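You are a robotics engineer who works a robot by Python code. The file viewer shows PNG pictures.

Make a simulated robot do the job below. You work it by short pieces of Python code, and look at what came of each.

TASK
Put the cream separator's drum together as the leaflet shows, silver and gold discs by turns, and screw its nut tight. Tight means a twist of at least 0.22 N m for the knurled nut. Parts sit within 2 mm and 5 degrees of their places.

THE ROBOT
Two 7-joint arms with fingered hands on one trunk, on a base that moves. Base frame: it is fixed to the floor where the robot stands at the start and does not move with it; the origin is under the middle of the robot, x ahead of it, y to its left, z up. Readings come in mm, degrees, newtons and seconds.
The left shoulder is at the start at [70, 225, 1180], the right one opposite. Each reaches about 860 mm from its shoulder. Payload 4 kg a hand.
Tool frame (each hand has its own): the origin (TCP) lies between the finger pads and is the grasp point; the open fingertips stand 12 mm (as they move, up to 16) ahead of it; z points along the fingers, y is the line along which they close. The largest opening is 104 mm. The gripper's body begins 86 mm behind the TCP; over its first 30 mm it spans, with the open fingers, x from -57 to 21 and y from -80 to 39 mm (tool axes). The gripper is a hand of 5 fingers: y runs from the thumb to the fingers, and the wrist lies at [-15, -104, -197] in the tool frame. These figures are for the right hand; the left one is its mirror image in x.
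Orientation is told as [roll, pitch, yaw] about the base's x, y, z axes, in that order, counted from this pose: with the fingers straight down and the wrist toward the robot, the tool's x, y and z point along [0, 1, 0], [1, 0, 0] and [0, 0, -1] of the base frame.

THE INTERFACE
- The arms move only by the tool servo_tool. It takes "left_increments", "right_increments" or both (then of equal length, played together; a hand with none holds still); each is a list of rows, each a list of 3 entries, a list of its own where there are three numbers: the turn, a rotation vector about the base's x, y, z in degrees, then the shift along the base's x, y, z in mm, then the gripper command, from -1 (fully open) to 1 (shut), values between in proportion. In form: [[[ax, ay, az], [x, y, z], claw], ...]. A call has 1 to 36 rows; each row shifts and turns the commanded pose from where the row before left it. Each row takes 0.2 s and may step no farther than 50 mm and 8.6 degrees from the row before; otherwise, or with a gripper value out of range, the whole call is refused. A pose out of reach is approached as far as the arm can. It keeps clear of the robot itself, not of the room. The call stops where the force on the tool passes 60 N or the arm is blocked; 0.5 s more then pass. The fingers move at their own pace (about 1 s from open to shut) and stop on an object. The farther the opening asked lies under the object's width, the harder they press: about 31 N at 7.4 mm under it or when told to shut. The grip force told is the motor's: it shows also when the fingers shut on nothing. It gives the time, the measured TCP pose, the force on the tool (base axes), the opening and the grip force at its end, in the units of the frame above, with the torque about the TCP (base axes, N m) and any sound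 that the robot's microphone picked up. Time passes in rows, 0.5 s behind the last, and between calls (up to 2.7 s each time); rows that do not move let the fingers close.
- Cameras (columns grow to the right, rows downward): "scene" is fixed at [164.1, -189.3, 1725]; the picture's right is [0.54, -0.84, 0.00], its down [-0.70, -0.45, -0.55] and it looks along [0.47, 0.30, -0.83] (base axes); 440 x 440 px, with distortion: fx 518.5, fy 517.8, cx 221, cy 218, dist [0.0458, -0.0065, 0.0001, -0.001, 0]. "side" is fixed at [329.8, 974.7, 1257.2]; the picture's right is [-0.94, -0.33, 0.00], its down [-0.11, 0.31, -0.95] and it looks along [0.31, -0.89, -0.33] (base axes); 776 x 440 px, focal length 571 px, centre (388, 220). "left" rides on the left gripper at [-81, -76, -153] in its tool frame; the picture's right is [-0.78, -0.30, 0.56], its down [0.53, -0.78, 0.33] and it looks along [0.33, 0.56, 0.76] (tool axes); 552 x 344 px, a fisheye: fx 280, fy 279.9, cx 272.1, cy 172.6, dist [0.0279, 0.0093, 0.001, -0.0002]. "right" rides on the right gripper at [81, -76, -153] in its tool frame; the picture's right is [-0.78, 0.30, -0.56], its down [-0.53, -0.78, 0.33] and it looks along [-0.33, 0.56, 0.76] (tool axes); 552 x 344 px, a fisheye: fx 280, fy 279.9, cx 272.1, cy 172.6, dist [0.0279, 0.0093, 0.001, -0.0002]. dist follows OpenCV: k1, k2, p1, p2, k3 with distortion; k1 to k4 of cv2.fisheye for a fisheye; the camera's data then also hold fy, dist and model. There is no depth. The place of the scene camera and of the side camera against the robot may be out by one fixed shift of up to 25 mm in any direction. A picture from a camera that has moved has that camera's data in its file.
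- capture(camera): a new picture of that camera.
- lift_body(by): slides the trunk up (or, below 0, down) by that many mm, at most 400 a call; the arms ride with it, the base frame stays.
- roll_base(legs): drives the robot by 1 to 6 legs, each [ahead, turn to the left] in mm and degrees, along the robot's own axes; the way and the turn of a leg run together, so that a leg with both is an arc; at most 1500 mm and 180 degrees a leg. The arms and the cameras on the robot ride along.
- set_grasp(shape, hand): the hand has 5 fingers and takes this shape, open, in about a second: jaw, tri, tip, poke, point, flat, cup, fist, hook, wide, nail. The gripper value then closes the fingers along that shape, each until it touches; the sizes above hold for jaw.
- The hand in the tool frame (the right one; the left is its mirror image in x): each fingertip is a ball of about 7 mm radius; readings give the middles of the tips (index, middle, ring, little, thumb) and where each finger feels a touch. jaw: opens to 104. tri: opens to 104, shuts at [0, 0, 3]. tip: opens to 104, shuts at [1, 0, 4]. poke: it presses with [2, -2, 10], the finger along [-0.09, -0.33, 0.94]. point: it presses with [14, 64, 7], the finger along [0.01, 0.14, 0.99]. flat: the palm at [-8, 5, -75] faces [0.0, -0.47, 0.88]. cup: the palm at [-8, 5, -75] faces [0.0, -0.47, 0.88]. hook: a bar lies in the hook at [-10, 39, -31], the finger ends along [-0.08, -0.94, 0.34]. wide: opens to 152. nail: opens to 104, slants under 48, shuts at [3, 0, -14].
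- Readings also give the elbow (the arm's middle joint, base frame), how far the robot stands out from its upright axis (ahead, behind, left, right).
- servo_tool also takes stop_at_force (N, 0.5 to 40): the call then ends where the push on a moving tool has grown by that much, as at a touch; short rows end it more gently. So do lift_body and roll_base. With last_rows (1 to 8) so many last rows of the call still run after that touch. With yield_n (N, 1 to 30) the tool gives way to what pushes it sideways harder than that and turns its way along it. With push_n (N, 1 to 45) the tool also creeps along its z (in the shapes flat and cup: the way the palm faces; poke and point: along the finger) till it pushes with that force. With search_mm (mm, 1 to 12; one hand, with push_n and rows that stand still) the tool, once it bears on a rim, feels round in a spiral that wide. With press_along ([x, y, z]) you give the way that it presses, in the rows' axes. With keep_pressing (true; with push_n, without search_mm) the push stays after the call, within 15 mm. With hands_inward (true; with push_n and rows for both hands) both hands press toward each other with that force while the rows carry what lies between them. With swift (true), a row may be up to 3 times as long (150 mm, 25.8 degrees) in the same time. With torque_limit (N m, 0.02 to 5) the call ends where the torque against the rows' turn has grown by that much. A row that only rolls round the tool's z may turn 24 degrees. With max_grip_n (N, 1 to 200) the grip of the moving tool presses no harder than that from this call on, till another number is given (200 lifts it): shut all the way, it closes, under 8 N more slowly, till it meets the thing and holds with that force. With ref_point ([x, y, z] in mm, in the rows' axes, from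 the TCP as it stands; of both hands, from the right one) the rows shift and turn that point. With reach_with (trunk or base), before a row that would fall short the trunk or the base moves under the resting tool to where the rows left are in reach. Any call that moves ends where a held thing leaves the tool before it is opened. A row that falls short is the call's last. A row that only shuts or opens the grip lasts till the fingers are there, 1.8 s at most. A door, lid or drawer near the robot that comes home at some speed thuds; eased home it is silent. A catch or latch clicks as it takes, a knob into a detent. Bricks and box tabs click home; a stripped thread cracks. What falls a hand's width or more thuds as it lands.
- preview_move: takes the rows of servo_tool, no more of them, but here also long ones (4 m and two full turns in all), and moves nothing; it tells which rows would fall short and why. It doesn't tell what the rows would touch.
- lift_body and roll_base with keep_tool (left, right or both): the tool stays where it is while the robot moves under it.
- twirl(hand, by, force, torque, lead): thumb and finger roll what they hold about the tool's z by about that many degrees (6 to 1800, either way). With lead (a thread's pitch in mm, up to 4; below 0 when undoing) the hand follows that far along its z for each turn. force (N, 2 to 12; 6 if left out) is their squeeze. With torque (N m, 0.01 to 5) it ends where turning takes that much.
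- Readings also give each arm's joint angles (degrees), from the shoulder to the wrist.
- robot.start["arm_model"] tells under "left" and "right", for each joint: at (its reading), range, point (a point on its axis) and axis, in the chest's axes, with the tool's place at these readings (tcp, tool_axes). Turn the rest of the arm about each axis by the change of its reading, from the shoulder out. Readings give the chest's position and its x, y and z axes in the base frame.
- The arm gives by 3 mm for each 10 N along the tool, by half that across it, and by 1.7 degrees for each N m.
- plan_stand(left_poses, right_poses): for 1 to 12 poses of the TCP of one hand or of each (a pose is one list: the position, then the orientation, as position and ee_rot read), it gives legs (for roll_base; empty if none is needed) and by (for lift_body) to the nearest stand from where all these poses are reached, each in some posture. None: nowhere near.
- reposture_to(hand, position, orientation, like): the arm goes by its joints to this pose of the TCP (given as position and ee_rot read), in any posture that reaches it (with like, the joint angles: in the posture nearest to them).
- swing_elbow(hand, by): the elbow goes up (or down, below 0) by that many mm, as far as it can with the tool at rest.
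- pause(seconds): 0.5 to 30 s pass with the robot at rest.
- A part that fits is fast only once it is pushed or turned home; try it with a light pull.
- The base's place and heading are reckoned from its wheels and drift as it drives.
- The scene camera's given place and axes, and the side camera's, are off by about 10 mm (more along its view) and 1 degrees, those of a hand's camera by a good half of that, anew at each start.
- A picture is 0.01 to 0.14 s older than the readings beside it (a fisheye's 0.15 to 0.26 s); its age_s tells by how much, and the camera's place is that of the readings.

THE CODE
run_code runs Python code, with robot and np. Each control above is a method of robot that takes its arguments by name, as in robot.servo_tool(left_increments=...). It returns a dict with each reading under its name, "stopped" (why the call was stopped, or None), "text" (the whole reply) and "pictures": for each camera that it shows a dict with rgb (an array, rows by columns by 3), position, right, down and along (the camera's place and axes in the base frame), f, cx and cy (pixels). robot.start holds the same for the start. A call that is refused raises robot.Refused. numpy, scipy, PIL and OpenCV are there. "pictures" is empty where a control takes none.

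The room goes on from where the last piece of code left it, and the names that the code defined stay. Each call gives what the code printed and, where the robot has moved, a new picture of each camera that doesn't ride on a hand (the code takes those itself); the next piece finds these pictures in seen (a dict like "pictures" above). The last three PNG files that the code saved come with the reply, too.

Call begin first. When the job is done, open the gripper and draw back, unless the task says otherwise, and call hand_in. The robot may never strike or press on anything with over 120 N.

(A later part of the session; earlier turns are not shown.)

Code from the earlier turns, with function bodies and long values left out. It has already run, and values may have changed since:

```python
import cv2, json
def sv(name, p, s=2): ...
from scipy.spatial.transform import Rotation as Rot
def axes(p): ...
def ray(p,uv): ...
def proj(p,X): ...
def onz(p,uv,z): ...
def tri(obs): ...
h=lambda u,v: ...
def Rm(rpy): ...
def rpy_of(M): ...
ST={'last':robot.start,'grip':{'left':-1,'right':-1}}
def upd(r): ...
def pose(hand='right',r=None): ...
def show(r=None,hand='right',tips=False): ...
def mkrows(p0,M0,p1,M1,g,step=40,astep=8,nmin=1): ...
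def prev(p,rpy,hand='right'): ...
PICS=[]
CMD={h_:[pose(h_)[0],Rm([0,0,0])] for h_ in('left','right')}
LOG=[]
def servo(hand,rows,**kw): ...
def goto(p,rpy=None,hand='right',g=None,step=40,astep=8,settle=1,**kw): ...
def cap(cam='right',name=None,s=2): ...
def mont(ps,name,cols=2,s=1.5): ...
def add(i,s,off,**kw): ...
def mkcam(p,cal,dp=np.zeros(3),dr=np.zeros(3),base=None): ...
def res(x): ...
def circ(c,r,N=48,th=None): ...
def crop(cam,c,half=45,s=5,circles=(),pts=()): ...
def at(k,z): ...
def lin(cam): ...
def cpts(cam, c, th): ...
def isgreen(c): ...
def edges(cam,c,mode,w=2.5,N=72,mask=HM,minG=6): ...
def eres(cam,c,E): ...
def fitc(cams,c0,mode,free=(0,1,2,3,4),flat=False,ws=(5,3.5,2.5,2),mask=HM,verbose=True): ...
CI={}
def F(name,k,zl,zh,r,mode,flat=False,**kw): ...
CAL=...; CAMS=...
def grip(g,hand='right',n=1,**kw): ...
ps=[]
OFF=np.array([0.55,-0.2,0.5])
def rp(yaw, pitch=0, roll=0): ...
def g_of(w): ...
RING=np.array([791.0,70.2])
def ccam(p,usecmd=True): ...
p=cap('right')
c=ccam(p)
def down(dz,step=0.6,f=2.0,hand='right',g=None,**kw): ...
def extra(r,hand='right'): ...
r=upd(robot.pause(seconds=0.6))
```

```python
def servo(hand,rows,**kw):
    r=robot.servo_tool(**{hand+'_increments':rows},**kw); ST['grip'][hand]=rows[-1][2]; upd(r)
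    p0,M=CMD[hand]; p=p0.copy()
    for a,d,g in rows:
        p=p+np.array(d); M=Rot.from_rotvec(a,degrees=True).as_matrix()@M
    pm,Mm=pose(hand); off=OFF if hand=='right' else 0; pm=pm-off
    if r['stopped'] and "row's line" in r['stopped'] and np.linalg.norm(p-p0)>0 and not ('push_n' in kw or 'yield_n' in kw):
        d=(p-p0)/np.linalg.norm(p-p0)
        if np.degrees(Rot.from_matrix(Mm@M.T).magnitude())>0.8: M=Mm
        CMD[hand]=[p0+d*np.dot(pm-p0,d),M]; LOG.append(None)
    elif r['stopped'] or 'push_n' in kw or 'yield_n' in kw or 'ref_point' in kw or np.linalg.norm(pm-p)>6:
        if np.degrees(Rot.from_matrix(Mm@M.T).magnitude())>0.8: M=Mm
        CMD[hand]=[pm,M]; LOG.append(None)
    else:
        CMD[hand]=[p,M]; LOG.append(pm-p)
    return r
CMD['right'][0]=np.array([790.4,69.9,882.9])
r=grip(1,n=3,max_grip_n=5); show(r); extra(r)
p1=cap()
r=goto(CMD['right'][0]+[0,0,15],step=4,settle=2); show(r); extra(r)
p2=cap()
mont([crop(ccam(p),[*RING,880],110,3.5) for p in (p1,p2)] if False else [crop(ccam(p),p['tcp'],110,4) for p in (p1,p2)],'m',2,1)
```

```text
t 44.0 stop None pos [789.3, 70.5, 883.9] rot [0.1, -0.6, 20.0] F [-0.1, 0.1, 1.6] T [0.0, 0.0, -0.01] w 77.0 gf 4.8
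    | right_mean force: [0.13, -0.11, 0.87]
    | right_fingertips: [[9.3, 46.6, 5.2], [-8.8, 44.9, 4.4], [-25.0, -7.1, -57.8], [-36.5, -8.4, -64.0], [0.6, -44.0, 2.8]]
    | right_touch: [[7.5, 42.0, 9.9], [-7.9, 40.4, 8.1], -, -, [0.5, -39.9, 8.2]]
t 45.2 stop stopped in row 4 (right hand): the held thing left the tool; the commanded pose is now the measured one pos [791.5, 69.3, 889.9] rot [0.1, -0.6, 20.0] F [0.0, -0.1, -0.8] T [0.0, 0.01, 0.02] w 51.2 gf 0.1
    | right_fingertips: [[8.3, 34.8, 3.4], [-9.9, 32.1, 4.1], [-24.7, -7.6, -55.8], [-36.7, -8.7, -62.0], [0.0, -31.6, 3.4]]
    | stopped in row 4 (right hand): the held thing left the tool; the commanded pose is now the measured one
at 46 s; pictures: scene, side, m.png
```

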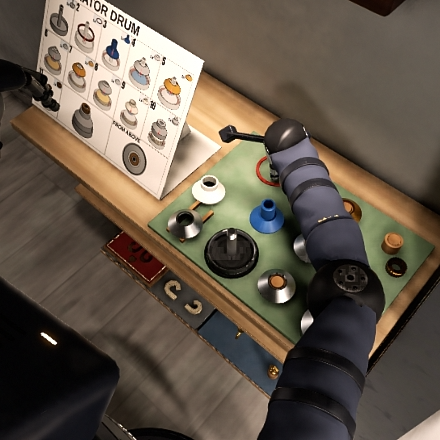

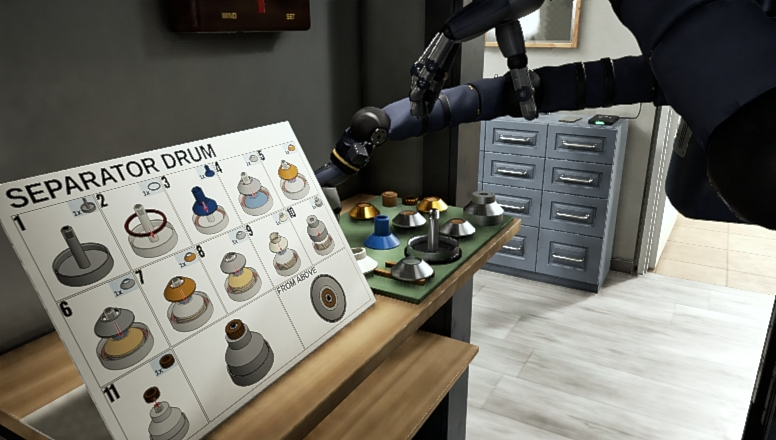

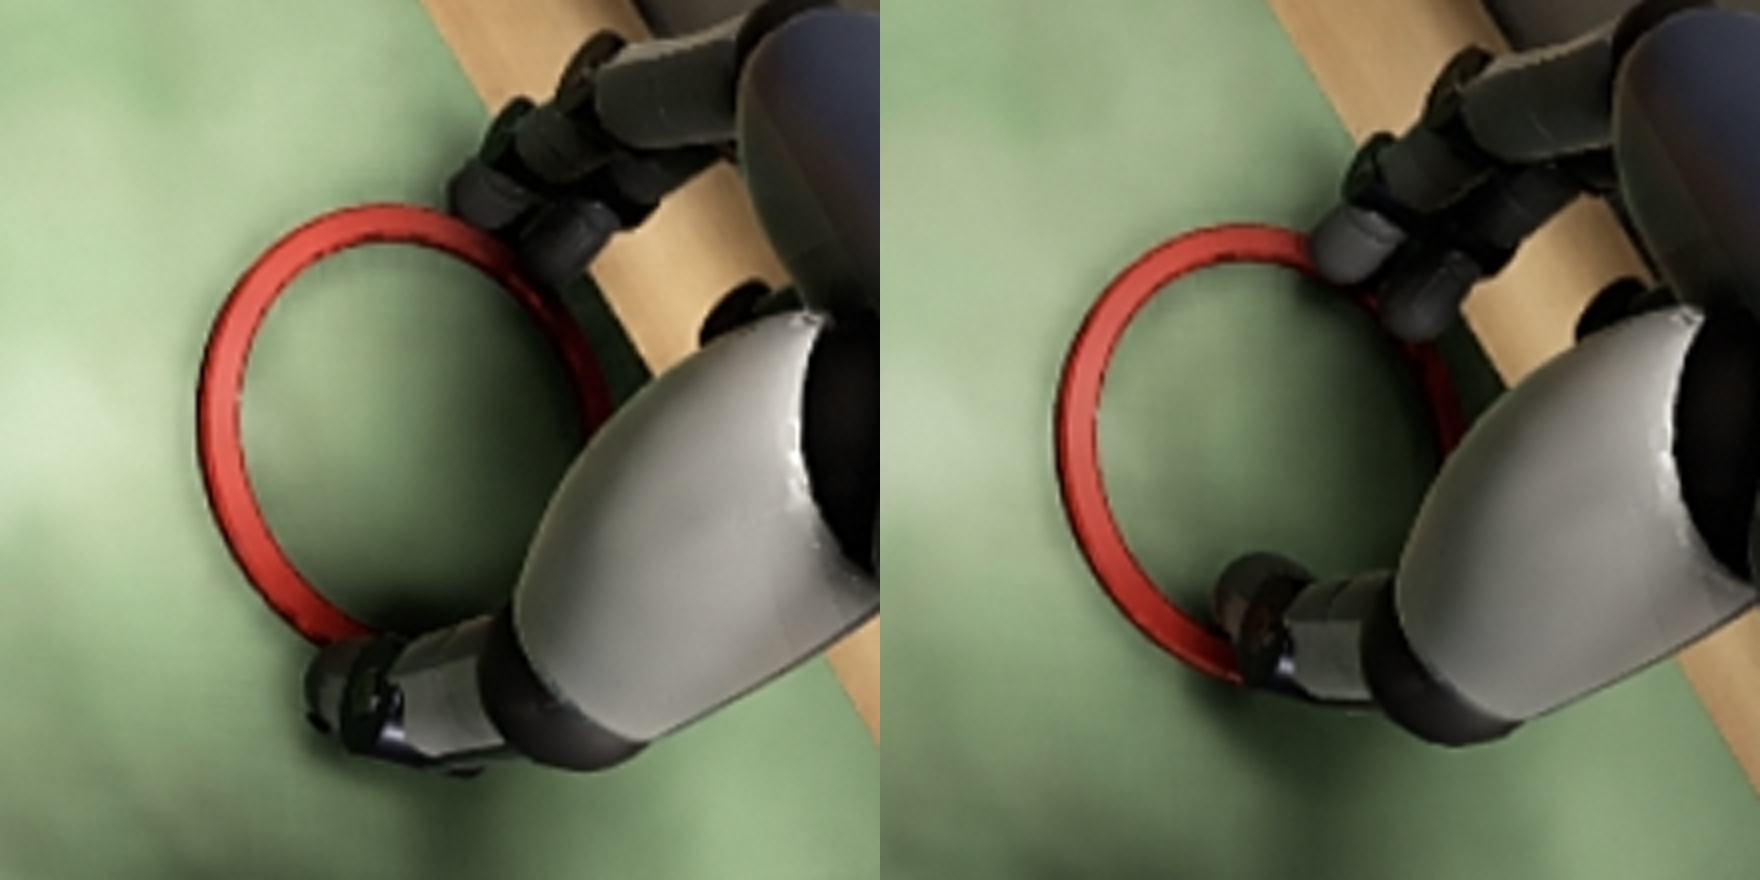

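```python
r=goto([790.4,69.9,895],[0,-0.9,20],settle=0); r=grip(-0.8,n=3); show(r)
p=cap(); c=ccam(p); cc=fitc([c],CI['ring_o'][0],'sil',free=(0,1),mask=None)
r=goto([*(cc[:2]-OFF[:2]),887],step=5); r=down(8,0.5,6); show(r); extra(r)
```

```text
t 48.9 stop None pos [790.5, 71.6, 897.1] rot [0.2, -1.0, 20.0] F [0.2, 0.5, -0.1] T [0.0, 0.0, 0.01] w 93.9 gf 0.0
[792.51  70.85 874.96 877.79  42.14] n 35 views 1 mad 0.09
t 53.3 stop None pos [791.7, 71.9, 882.6] rot [0.1, -0.9, 20.0] F [-1.8, 0.0, 2.4] T [-0.04, -0.01, 0.01] w 92.1 gf 0.1
    | right_fingertips: [[8.7, 53.1, 3.8], [-9.1, 54.1, 3.3], [-25.1, -7.6, -54.8], [-36.1, -10.0, -60.6], [-0.5, -54.7, 2.8]]
    | right_touch: [-, [-12.6, 55.9, 10.8], -, -, [0.5, -55.1, 8.6]]
at 53 s; pictures: scene, side
```

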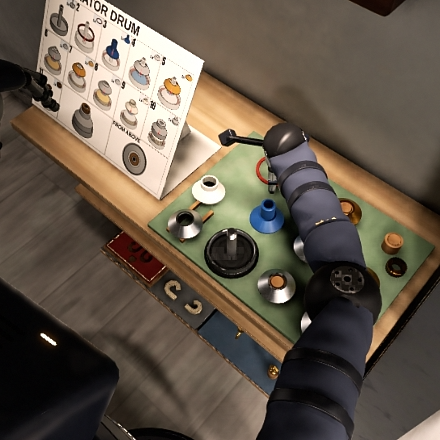

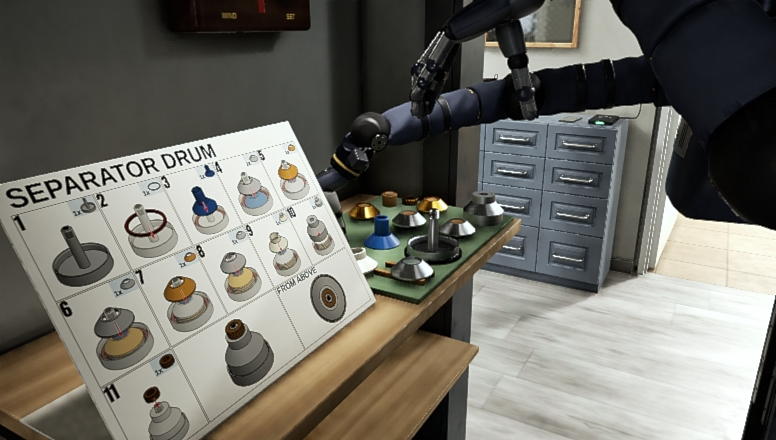

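```python
r=servo('right',[[[0,0,0],[0,0,-0.5],-0.8]]*3+[[[0,0,0],[0,0,0],-0.8]]*2); show(r); extra(r)
r=grip(1,n=4,max_grip_n=8); show(r); extra(r)
r=servo('right',[[[0,0,0],[0,0,1.0],1]]*8+[[[0,0,0],[0,0,0],1]]*3); show(r); extra(r)
p=cap(); sv('a',crop(ccam(p),p['tcp'],110,4),1)
```

```text
t 54.6 stop None pos [791.9, 71.8, 882.7] rot [0.2, -1.3, 20.1] F [-0.9, -1.9, 6.9] T [-0.06, -0.05, -0.04] w 93.2 gf 0.0
    | right_mean force: [-1.14, -0.58, 6.62]
    | right_fingertips: [[8.7, 53.1, 3.8], [-8.7, 53.9, 4.5], [-25.1, -7.6, -54.8], [-36.1, -10.0, -60.6], [-0.5, -54.7, 2.8]]
    | right_touch: [-, [-10.9, 55.8, 11.8], -, -, [-0.4, -55.7, 9.1]]
t 55.9 stop None pos [791.5, 72.1, 883.0] rot [0.2, -1.0, 20.0] F [0.2, 0.0, 7.0] T [-0.04, 0.17, 0.01] w 80.2 gf 4.5
    | right_mean force: [-0.07, -0.32, 6.63]
    | right_fingertips: [[8.8, 40.3, 4.0], [-10.0, 51.1, 3.8], [-25.1, -7.6, -54.8], [-36.1, -10.0, -60.6], [-1.6, -52.1, 1.6]]
    | right_touch: [[7.8, 37.4, 8.5], [-12.0, 52.8, 11.8], -, -, [2.0, -56.7, 9.1]]
t 58.3 stop None pos [791.5, 71.8, 888.5] rot [0.1, -0.9, 20.0] F [-0.9, -0.1, 2.0] T [-0.03, 0.1, 0.02] w 58.2 gf 4.9
    | right_mean force: [-1.91, -0.22, 1.81]
    | right_fingertips: [[9.4, 29.9, 3.4], [-9.8, 39.9, 3.8], [-24.9, -6.2, -61.4], [-35.2, -6.6, -66.9], [0.1, -37.2, 2.6]]
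    | right_touch: [-, -, -, -, [-4.7, -38.4, 10.7]]
at 58 s; pictures: scene, side, a.png
```

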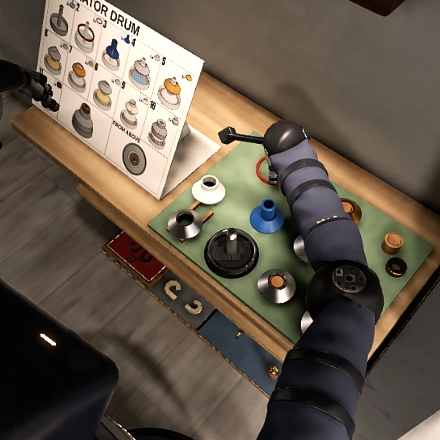

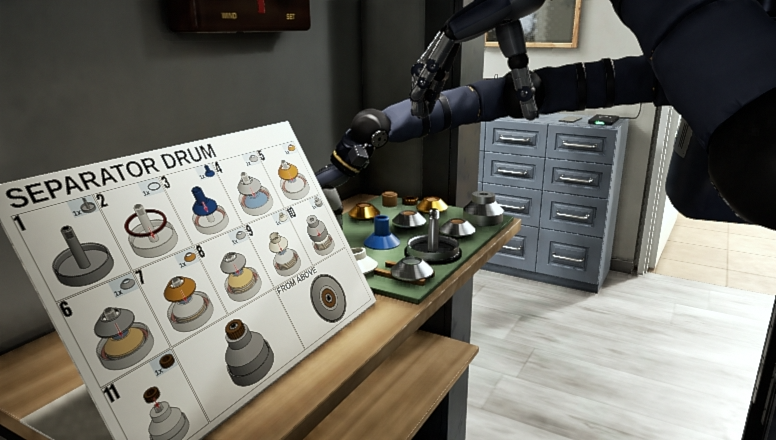

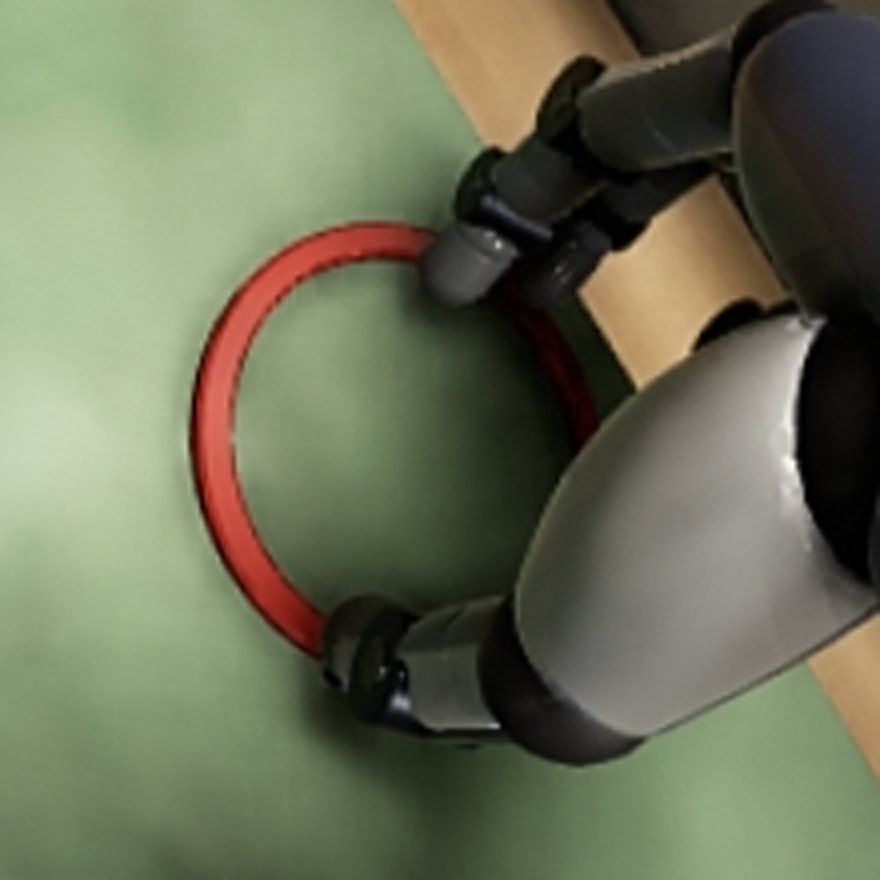

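```python
KF={'left':1,'right':1}
def servo(hand,rows,**kw):
    r=robot.servo_tool(**{hand+'_increments':rows},**kw); ST['grip'][hand]=rows[-1][2]; upd(r)
    p0,M=CMD[hand]; p=p0.copy()
    for a,d,g in rows:
        p=p+np.array(d); M=Rot.from_rotvec(a,degrees=True).as_matrix()@M
    pm,Mm=pose(hand); off=OFF if hand=='right' else 0; pm=pm-off
    F_=np.array(r.get(hand+'_mean force',r[hand+'_wrist_force']))
    special=any(k in kw for k in('push_n','yield_n','ref_point'))
    if r['stopped'] and "row's line" in r['stopped'] and np.linalg.norm(p-p0)>0 and not special:
        d=(p-p0)/np.linalg.norm(p-p0)
        if np.degrees(Rot.from_matrix(Mm@M.T).magnitude())>0.8: M=Mm
        CMD[hand]=[p0+d*np.dot(pm-p0,d),M]; LOG.append(None); KF[hand]=np.minimum(KF[hand]*np.ones(3),np.where(np.abs(d)>0.5,1,99))
    elif r['stopped'] or special or np.linalg.norm(pm-p)>8:
        if np.degrees(Rot.from_matrix(Mm@M.T).magnitude())>0.8: M=Mm
        CMD[hand]=[pm,M]; LOG.append(None); KF[hand]=np.ones(3)
    else:
        LOG.append(pm-p)
        if np.linalg.norm(F_)<2 and np.linalg.norm(p-p0)>1:
            KF[hand]=np.minimum(KF[hand]+1,6); p=p+(pm-p)/KF[hand]
            M=Rot.from_rotvec(Rot.from_matrix(Mm@M.T).as_rotvec()/5).as_matrix()@M
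        CMD[hand]=[p,M]
    return r
def shape(s,hand='right'):
    r=upd(robot.set_grasp(shape=s,hand=hand)); ST['grip'][hand]=-1; return r
KF['right']=np.zeros(3)
r=goto(CMD['right'][0]+[0,0,25],g=-0.5,step=8); show(r)
r=goto([740,50,1000],[0,0,20]); show(r); print(LOG[-1])
r=goto([600,30,1040],[0,0,0]); show(r); print(LOG[-1])
r=shape('nail')
ps=[];ss=[]
for g in (-1,0.1,0.6,0.85,1):
    r=grip(g,n=3,max_grip_n=8); print(g,r['right_gripper_width'],r['right_fingertips']); ps.append(cap()); ss.append(cap('side'))
ps.append(cap('left'))
mont(ps,'m')
mont([crop(s_,[600,30,1080],45,6) for s_ in ss[1:]],'m2',2,1)
```

```text
t 59.6 stop None pos [793.1, 71.6, 912.7] rot [0.3, -1.0, 20.1] F [-0.5, 0.7, -0.3] T [0.02, 0.02, 0.01] w 79.0 gf 0.1
t 61.0 stop None pos [739.3, 51.0, 999.8] rot [-0.1, -0.1, 19.9] F [0.1, -0.2, 0.6] T [0.0, 0.0, -0.01] w 79.1 gf 0.0
[-1.25  1.2  -0.7 ]
t 62.6 stop None pos [599.6, 27.8, 1039.6] rot [-0.1, 0.1, -0.1] F [-0.9, 0.5, 0.1] T [0.0, 0.01, 0.01] w 79.1 gf 0.0
[-0.95 -2.   -0.9 ]
-1 94.9 [[-0.1, 55.9, 3.6], [-9.5, -2.9, -47.0], [-24.6, -6.9, -55.3], [-36.1, -7.7, -61.6], [0.1, -59.5, 1.2]]
0.1 46.5 [[0.0, 29.5, -14.4], [-9.5, -2.9, -47.0], [-24.6, -6.9, -55.3], [-36.1, -7.7, -61.6], [0.8, -30.8, -15.5]]
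0.6 20.3 [[2.5, 18.2, -12.9], [-8.9, -4.7, -47.6], [-24.6, -6.9, -55.3], [-35.9, -9.0, -60.9], [3.5, -18.5, -15.6]]
0.85 8.7 [[3.8, 11.3, -13.9], [-8.9, -4.7, -47.6], [-24.6, -6.9, -55.3], [-35.6, -7.2, -62.4], [3.0, -11.7, -14.9]]
1 0.0 [[7.5, 3.3, -12.9], [-9.0, -3.8, -50.5], [-24.9, -7.1, -59.2], [-35.4, -8.0, -65.3], [3.2, -6.0, -15.3]]
at 72 s; pictures: scene, side, m.png, m2.png
```

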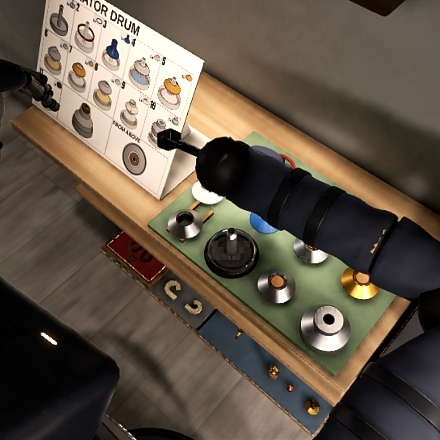

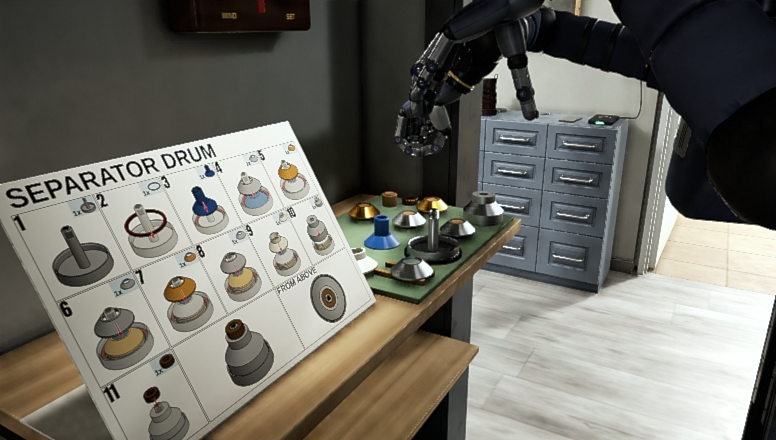

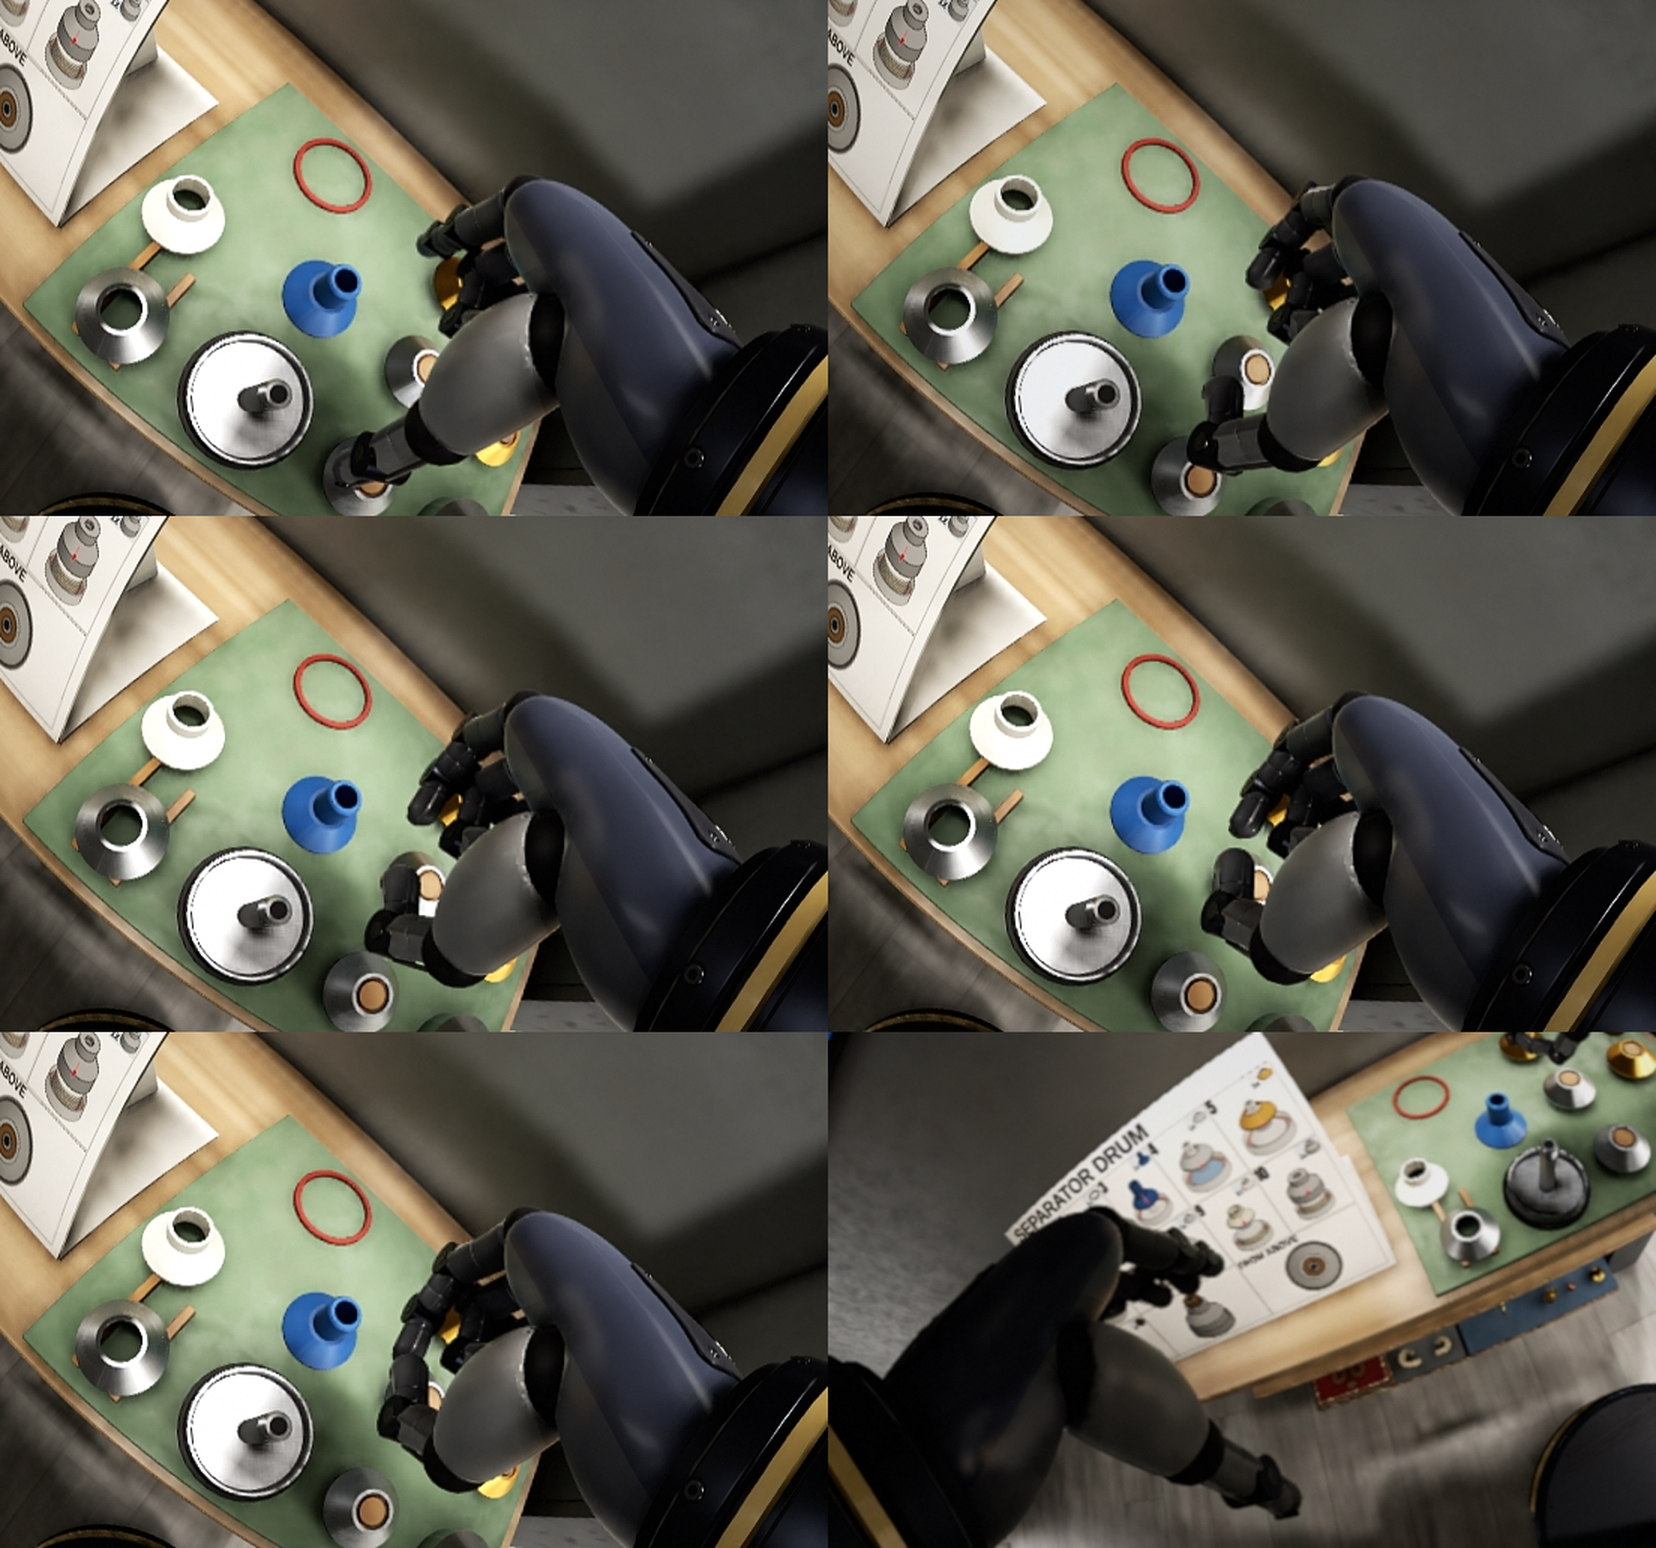

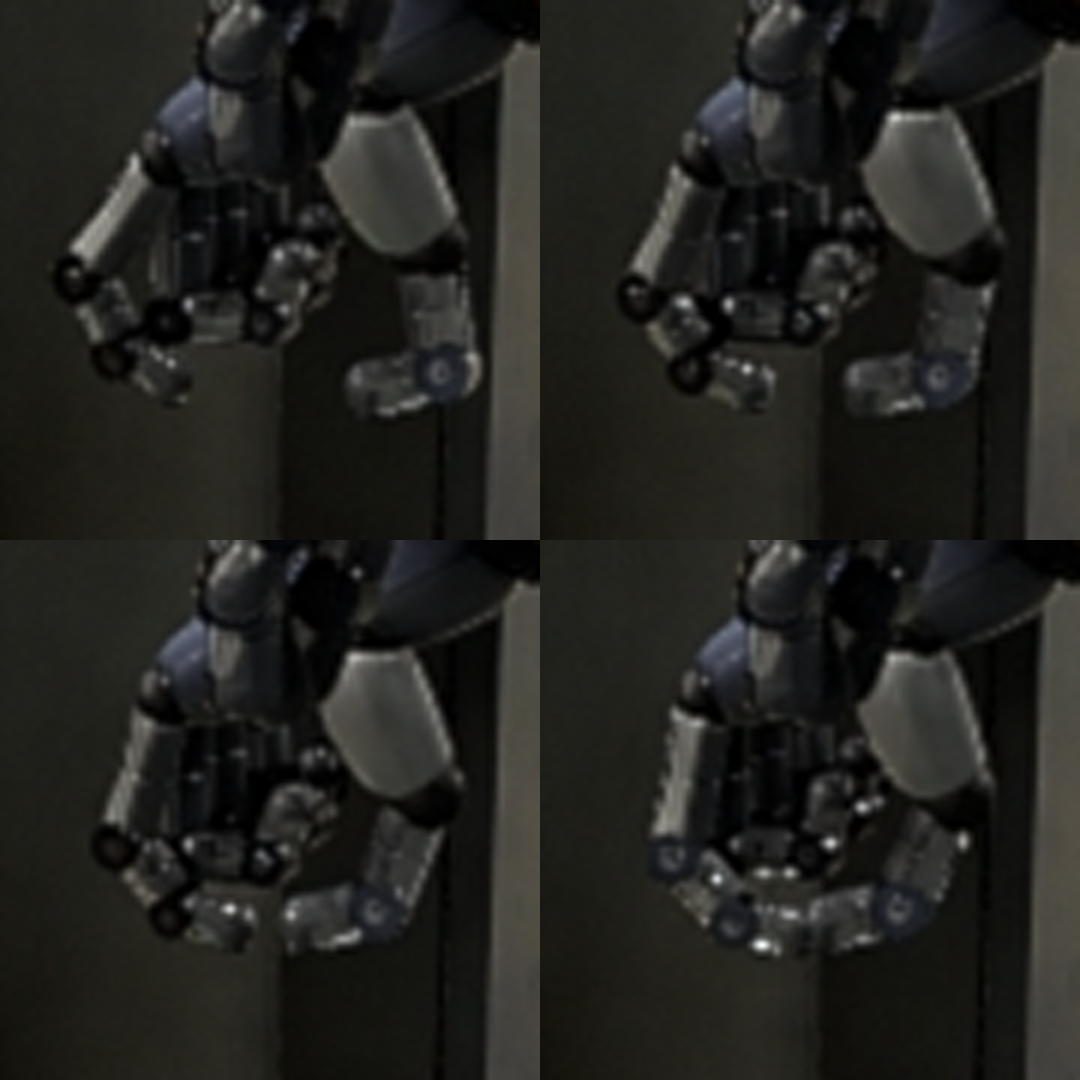

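```python
r=grip(0.66,n=3); print(r['right_gripper_width'],r['right_fingertips'])
r=goto([745,70,1000],[0,0,-5],settle=2); show(r); print(LOG[-1])
p=cap(); cc=fitc([ccam(p)],CI['ring_o'][0],'sil',free=(0,1),mask=None); ci=fitc([ccam(p)],CI['ring_i'][0],'silin',free=(0,1),mask=None)
RING=(cc[:2]+ci[:2])/2
M=Rm([0,0,-5]); T=np.r_[RING,0]-M@[3,38.7,0]; print(T)
r=goto([T[0]-OFF[0],T[1]-OFF[1],930]); r=goto([T[0]-OFF[0],T[1]-OFF[1],880],step=20,settle=2); show(r); extra(r); print(LOG[-2:])
p=cap(); c=ccam(p); cc=fitc([c],CI['ring_o'][0],'sil',free=(0,1),mask=None)
sv('a',crop(c,p['tcp']+[10,0,0],110,4,[((*RING,876),42)],[p['tcp']+p['R']@t for t in r['right_fingertips']]),1)
```

```text
17.4 [[3.0, 15.4, -13.5], [-8.7, -4.1, -46.5], [-24.9, -7.4, -56.5], [-35.6, -7.8, -62.0], [2.1, -16.6, -14.6]]
t 74.8 stop None pos [746.3, 69.1, 999.9] rot [0.0, 0.1, -5.0] F [0.5, 0.6, 0.8] T [0.01, 0.02, -0.01] w 17.4 gf 0.0
[ 0.75 -0.7  -0.6 ]
[794.84  72.66 874.96 877.79  42.14] n 61 views 1 mad 0.1
[794.82  72.49 877.7  874.74  35.35] n 55 views 1 mad 0.07
[756.02  72.96   0.  ]
t 76.9 stop None pos [755.0, 72.6, 881.1] rot [0.0, 0.2, -5.0] F [-0.6, 0.1, -0.3] T [-0.01, -0.02, 0.01] w 17.4 gf 0.1
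    | right_mean force: [0.45, -0.45, -0.21]
    | right_fingertips: [[3.0, 15.4, -13.5], [-8.7, -4.1, -46.5], [-24.9, -7.4, -56.5], [-35.6, -7.8, -62.0], [2.2, -16.8, -15.2]]
[array([ 0.48, -0.76,  0.5 ]), array([-1.02, -0.36,  0.6 ])]
[794.66  70.57 874.96 877.79  42.14] n 33 views 1 mad 0.09
at 77 s; pictures: scene, side, a.png
```

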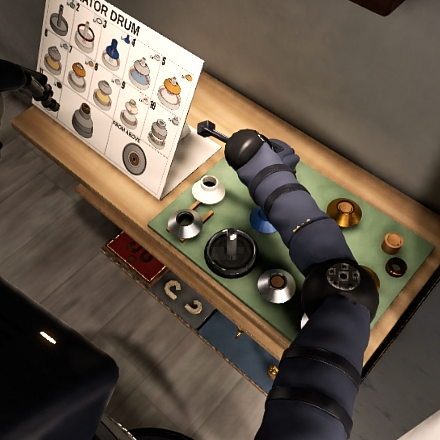

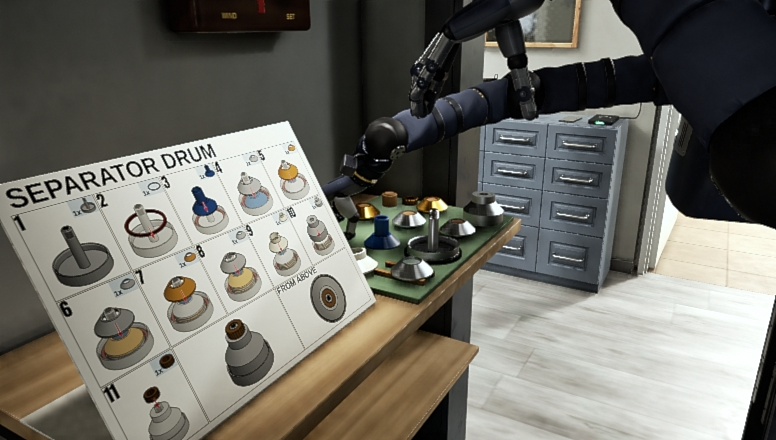

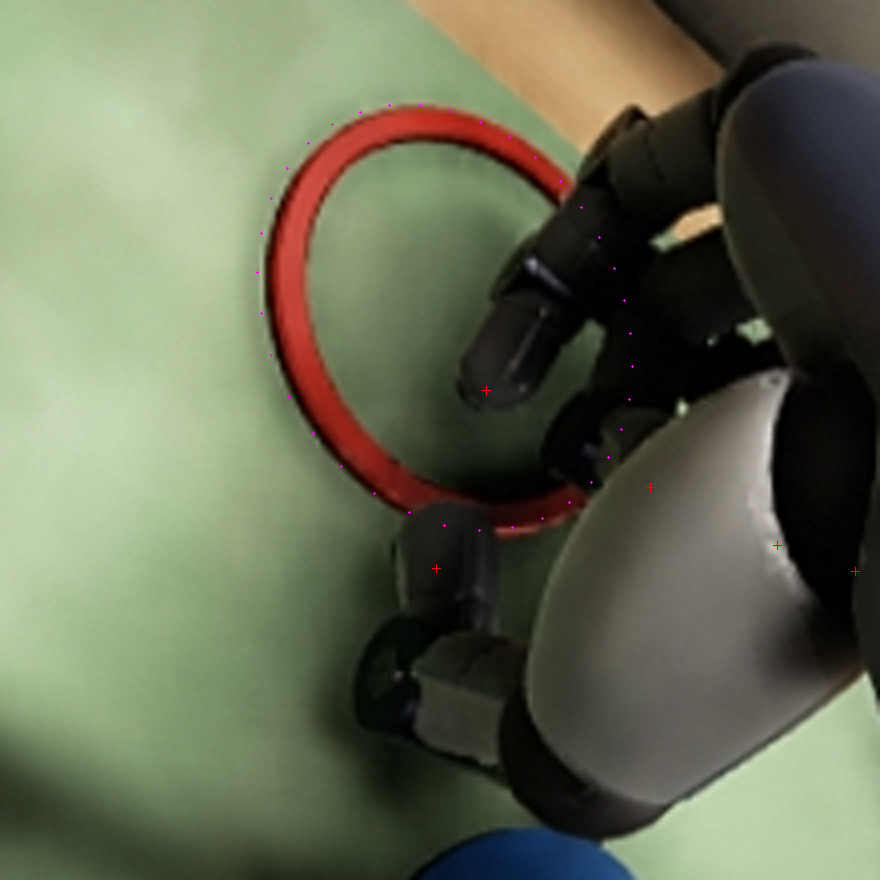

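```python
def tipcrop(p,tip,rad=7.3,half=22,s=7):
    c=mkcam(p,CAL); P=p['tcp']+p['R']@np.array(tip,float); a=crop(c,P,half,s,pts=[P])
    a=(255*(a/255.)**0.6).astype(np.uint8)
    d=P-c['position']; d/=np.linalg.norm(d); e1=np.cross(d,[0,0,1.]); e1/=np.linalg.norm(e1); e2=np.cross(d,e1)
    uv=proj(c,P); u0,v0=int(round(uv[0]))-half,int(round(uv[1]))-half
    for t in np.linspace(0,2*np.pi,24,endpoint=False):
        q=(proj(c,P+rad*(np.cos(t)*e1+np.sin(t)*e2))-[u0,v0]+.5)*s-.5; cv2.circle(a,(int(q[0]),int(q[1])),1,(0,255,255),-1)
    return a
hp=[q for q in PICS if q.get('cam')=='right']
print([(q['id'],q['tcp']) for q in hp])
```

```text
[(0, array([ 548.5, -100.2, 1131.7])), (1, array([ 600.5,  -39.4, 1020. ])), (2, array([ 601. ,   72. , 1008.6])), (3, array([ 719.2,   48.2, 1000.4])), (4, array([ 700.9, -131.2, 1000.3])), (5, array([ 601.3, -170.1,  999.2])), (6, array([ 640.5,  -19.6, 1019.5])), (7, array([ 602.9,   80.1, 1019.9])), (8, array([ 640.4,  -60.2, 1021. ])), (9, array([ 601.4,  -60.2, 1021.1])), (10, array([ 639.3,   -0.7, 1020.7])), (11, array([ 570.8,  -20. , 1016.2])), (12, array([ 640.4,  -60.4, 1019.4])), (13, array([ 600.9, -169.9, 1000.6])), (14, array([ 640.8,  -19.5, 1040. ])), (15, array([ 640.8,  -19.5, 1040. ])), (16, array([ 640.8,  -19.5, 1040. ])), (17, array([ 640.8,  -19.5, 1040. ])), (18, array([ 640.8,  -19.5, 1040. ])), (19, array([790.6,  71. , 895.2])), (20, array([789.3,  70.5, 883.9])), (21, array([791.5,  69.3, 889.9])), (22, array([790.5,  71.6, 897.1])), (23, array([791.5,  71.8, 888.5])), (24, array([ 599.9,   28. , 1039.5])), (26, array([ 599.9,   28. , 1039.5])), (28, array([ 599.9,   28. , 1039.5])), (30, array([ 599.9,   28. , 1039.5])), (32, array([ 599.9,   27.9, 1039.5])), (35, array([746.3,  69.1, 999.9])), (36, array([755.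 ,  72.6, 881.1]))]
at 77 s; pictures: none, as the robot has not moved
```

```python
ims=[]
for i,tips in [(14,[[8.5,58.5,3],[-9,58.7,4],[0,-59.5,2]]),(17,[[8.7,32.9,4],[-9,33.2,4],[0.3,-33.3,3.1]]),(18,[[9,20.5,4],[-9,20,3.7],[0.1,-21,3.1]]),(19,[[9,57,2.8],[-8.6,56.6,3.7],[0.3,-57.5,1.5]])]:
    for t in tips: ims.append(tipcrop(PICS[i],t))
ims+= [tipcrop(PICS[-1],[3,15.4,-13.5]),tipcrop(PICS[-1],[2.2,-16.7,-15])]
mont(ims,'m',5,1)
```

```text
at 77 s; pictures: m.png
```

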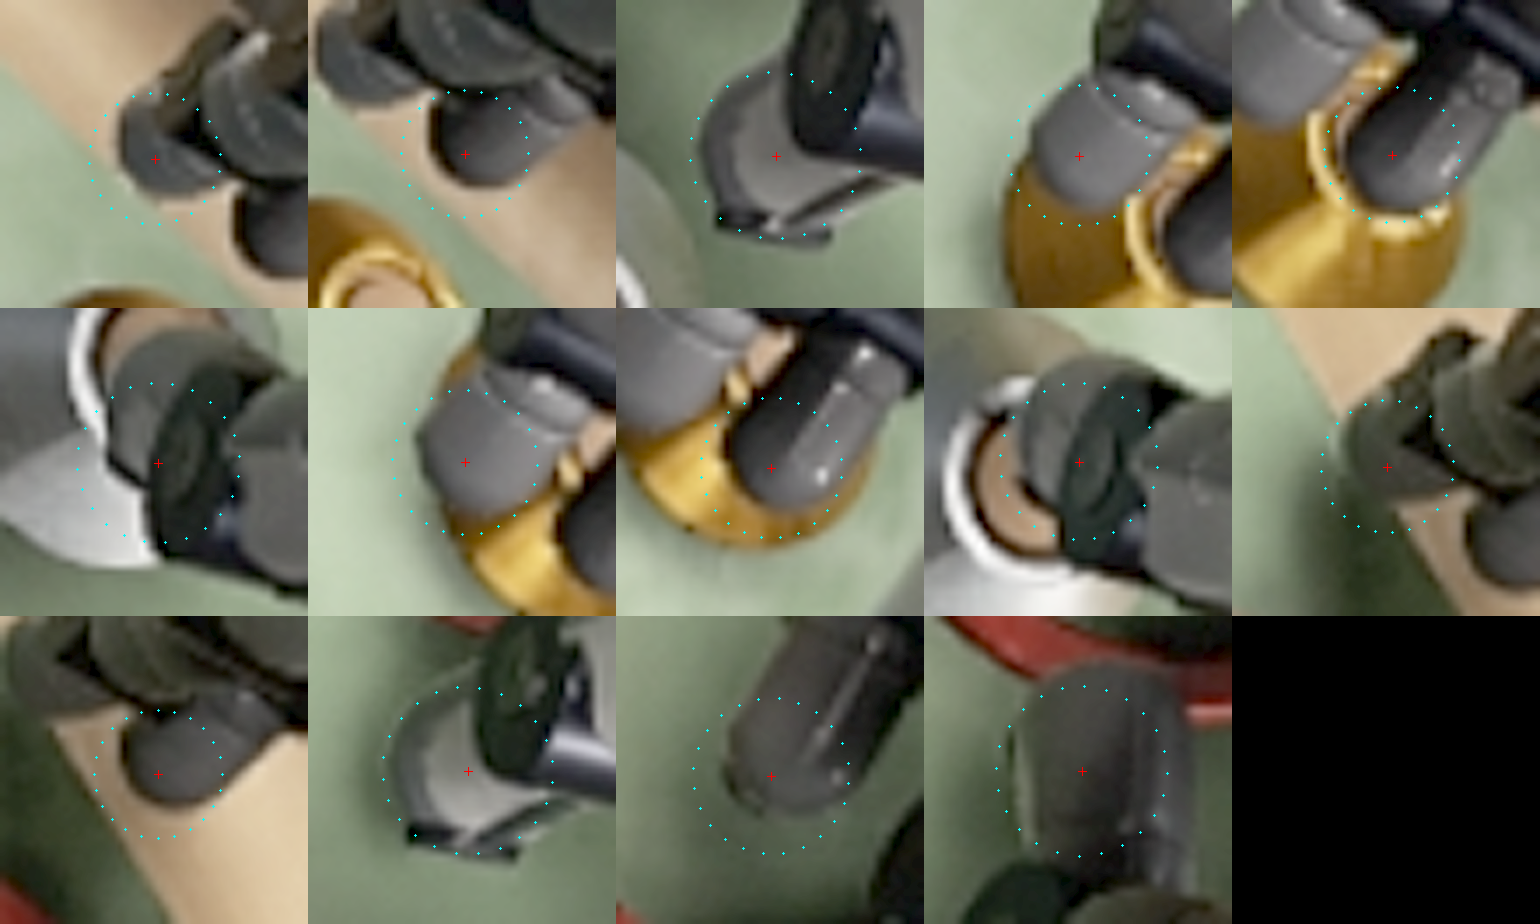

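```python
RING=np.array([793.7,71.2]); T=np.r_[RING,0]-M@[3,38.7,0]
r=goto([T[0]-OFF[0],T[1]-OFF[1],871],step=5); show(r)
r=down(8,0.6,1.5); show(r); extra(r)
r=grip(0.66,n=3,push_n=3); show(r); extra(r)
r=grip(1,n=3,push_n=3,max_grip_n=5); show(r); extra(r)
p1=cap()
r=servo('right',[[[0,0,0],[0,0,8],1]]+[[[0,0,0],[0,0,0],1]]*3); show(r); extra(r)
p2=cap()
mont([crop(ccam(p),p['tcp']+[15,0,0],110,4) for p in (p1,p2)],'m',2,1)
```

```text
t 77.8 stop None pos [753.3, 71.9, 872.9] rot [0.0, 0.1, -5.0] F [-1.0, 0.6, -0.5] T [0.02, -0.04, -0.01] w 17.4 gf 0.1
t 80.8 stop stopped in row 13 (right hand): the force on the tool changed by as much as was asked; the commanded pose now lies on the row's line, as far along as the tool got pos [754.5, 71.7, 865.0] rot [0.0, 0.1, -5.0] F [0.4, 1.1, 1.6] T [0.02, -0.02, 0.03] w 17.8 gf 0.1
    | right_fingertips: [[3.0, 15.4, -13.5], [-8.7, -4.1, -46.5], [-24.9, -7.4, -56.5], [-35.6, -7.8, -62.0], [2.2, -16.8, -15.2]]
    | right_touch: [[5.9, 11.7, -7.2], -, -, -, -]
    | stopped in row 13 (right hand): the force on the tool changed by as much as was asked; the commanded pose now lies on the row's line, as far along as the tool got
t 81.7 stop None pos [754.7, 71.4, 864.9] rot [0.0, 0.0, -5.0] F [0.9, -1.5, 3.9] T [0.02, -0.01, -0.03] w 17.4 gf 0.1
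    | right_mean force: [0.5, -0.41, 2.22]
    | right_fingertips: [[3.0, 15.4, -13.5], [-8.7, -4.1, -46.5], [-24.9, -7.4, -56.5], [-35.6, -7.8, -62.0], [2.2, -16.8, -15.2]]
    | right_touch: [[5.9, 14.5, -6.0], -, -, -, -]
t 82.8 stop None pos [754.5, 72.1, 866.2] rot [0.1, 0.0, -5.0] F [0.2, -0.7, 3.0] T [0.0, 0.02, 0.04] w 0.7 gf 4.9
    | right_mean force: [1.49, -0.33, 3.3]
    | right_fingertips: [[3.9, 7.1, -13.2], [-8.7, -4.1, -46.5], [-24.9, -7.4, -56.5], [-35.6, -7.8, -62.0], [2.2, -10.5, -14.2]]
    | right_touch: [[2.2, 5.5, -6.9], -, -, -, [3.0, -4.0, -10.4]]
t 83.8 stop None pos [754.7, 72.6, 872.6] rot [0.0, 0.2, -5.0] F [-0.6, 0.7, 0.3] T [0.0, -0.01, 0.01] w 0.3 gf 5.4
    | right_mean force: [-0.15, 0.35, -0.28]
    | right_fingertips: [[4.5, 5.6, -12.8], [-8.1, -3.1, -56.2], [-24.9, -6.3, -62.0], [-36.9, -7.4, -67.8], [3.5, -9.9, -15.1]]
    | right_touch: [[1.0, 0.9, -7.5], -, -, -, [1.3, -4.5, -8.8]]
at 84 s; pictures: scene, side, m.png
```

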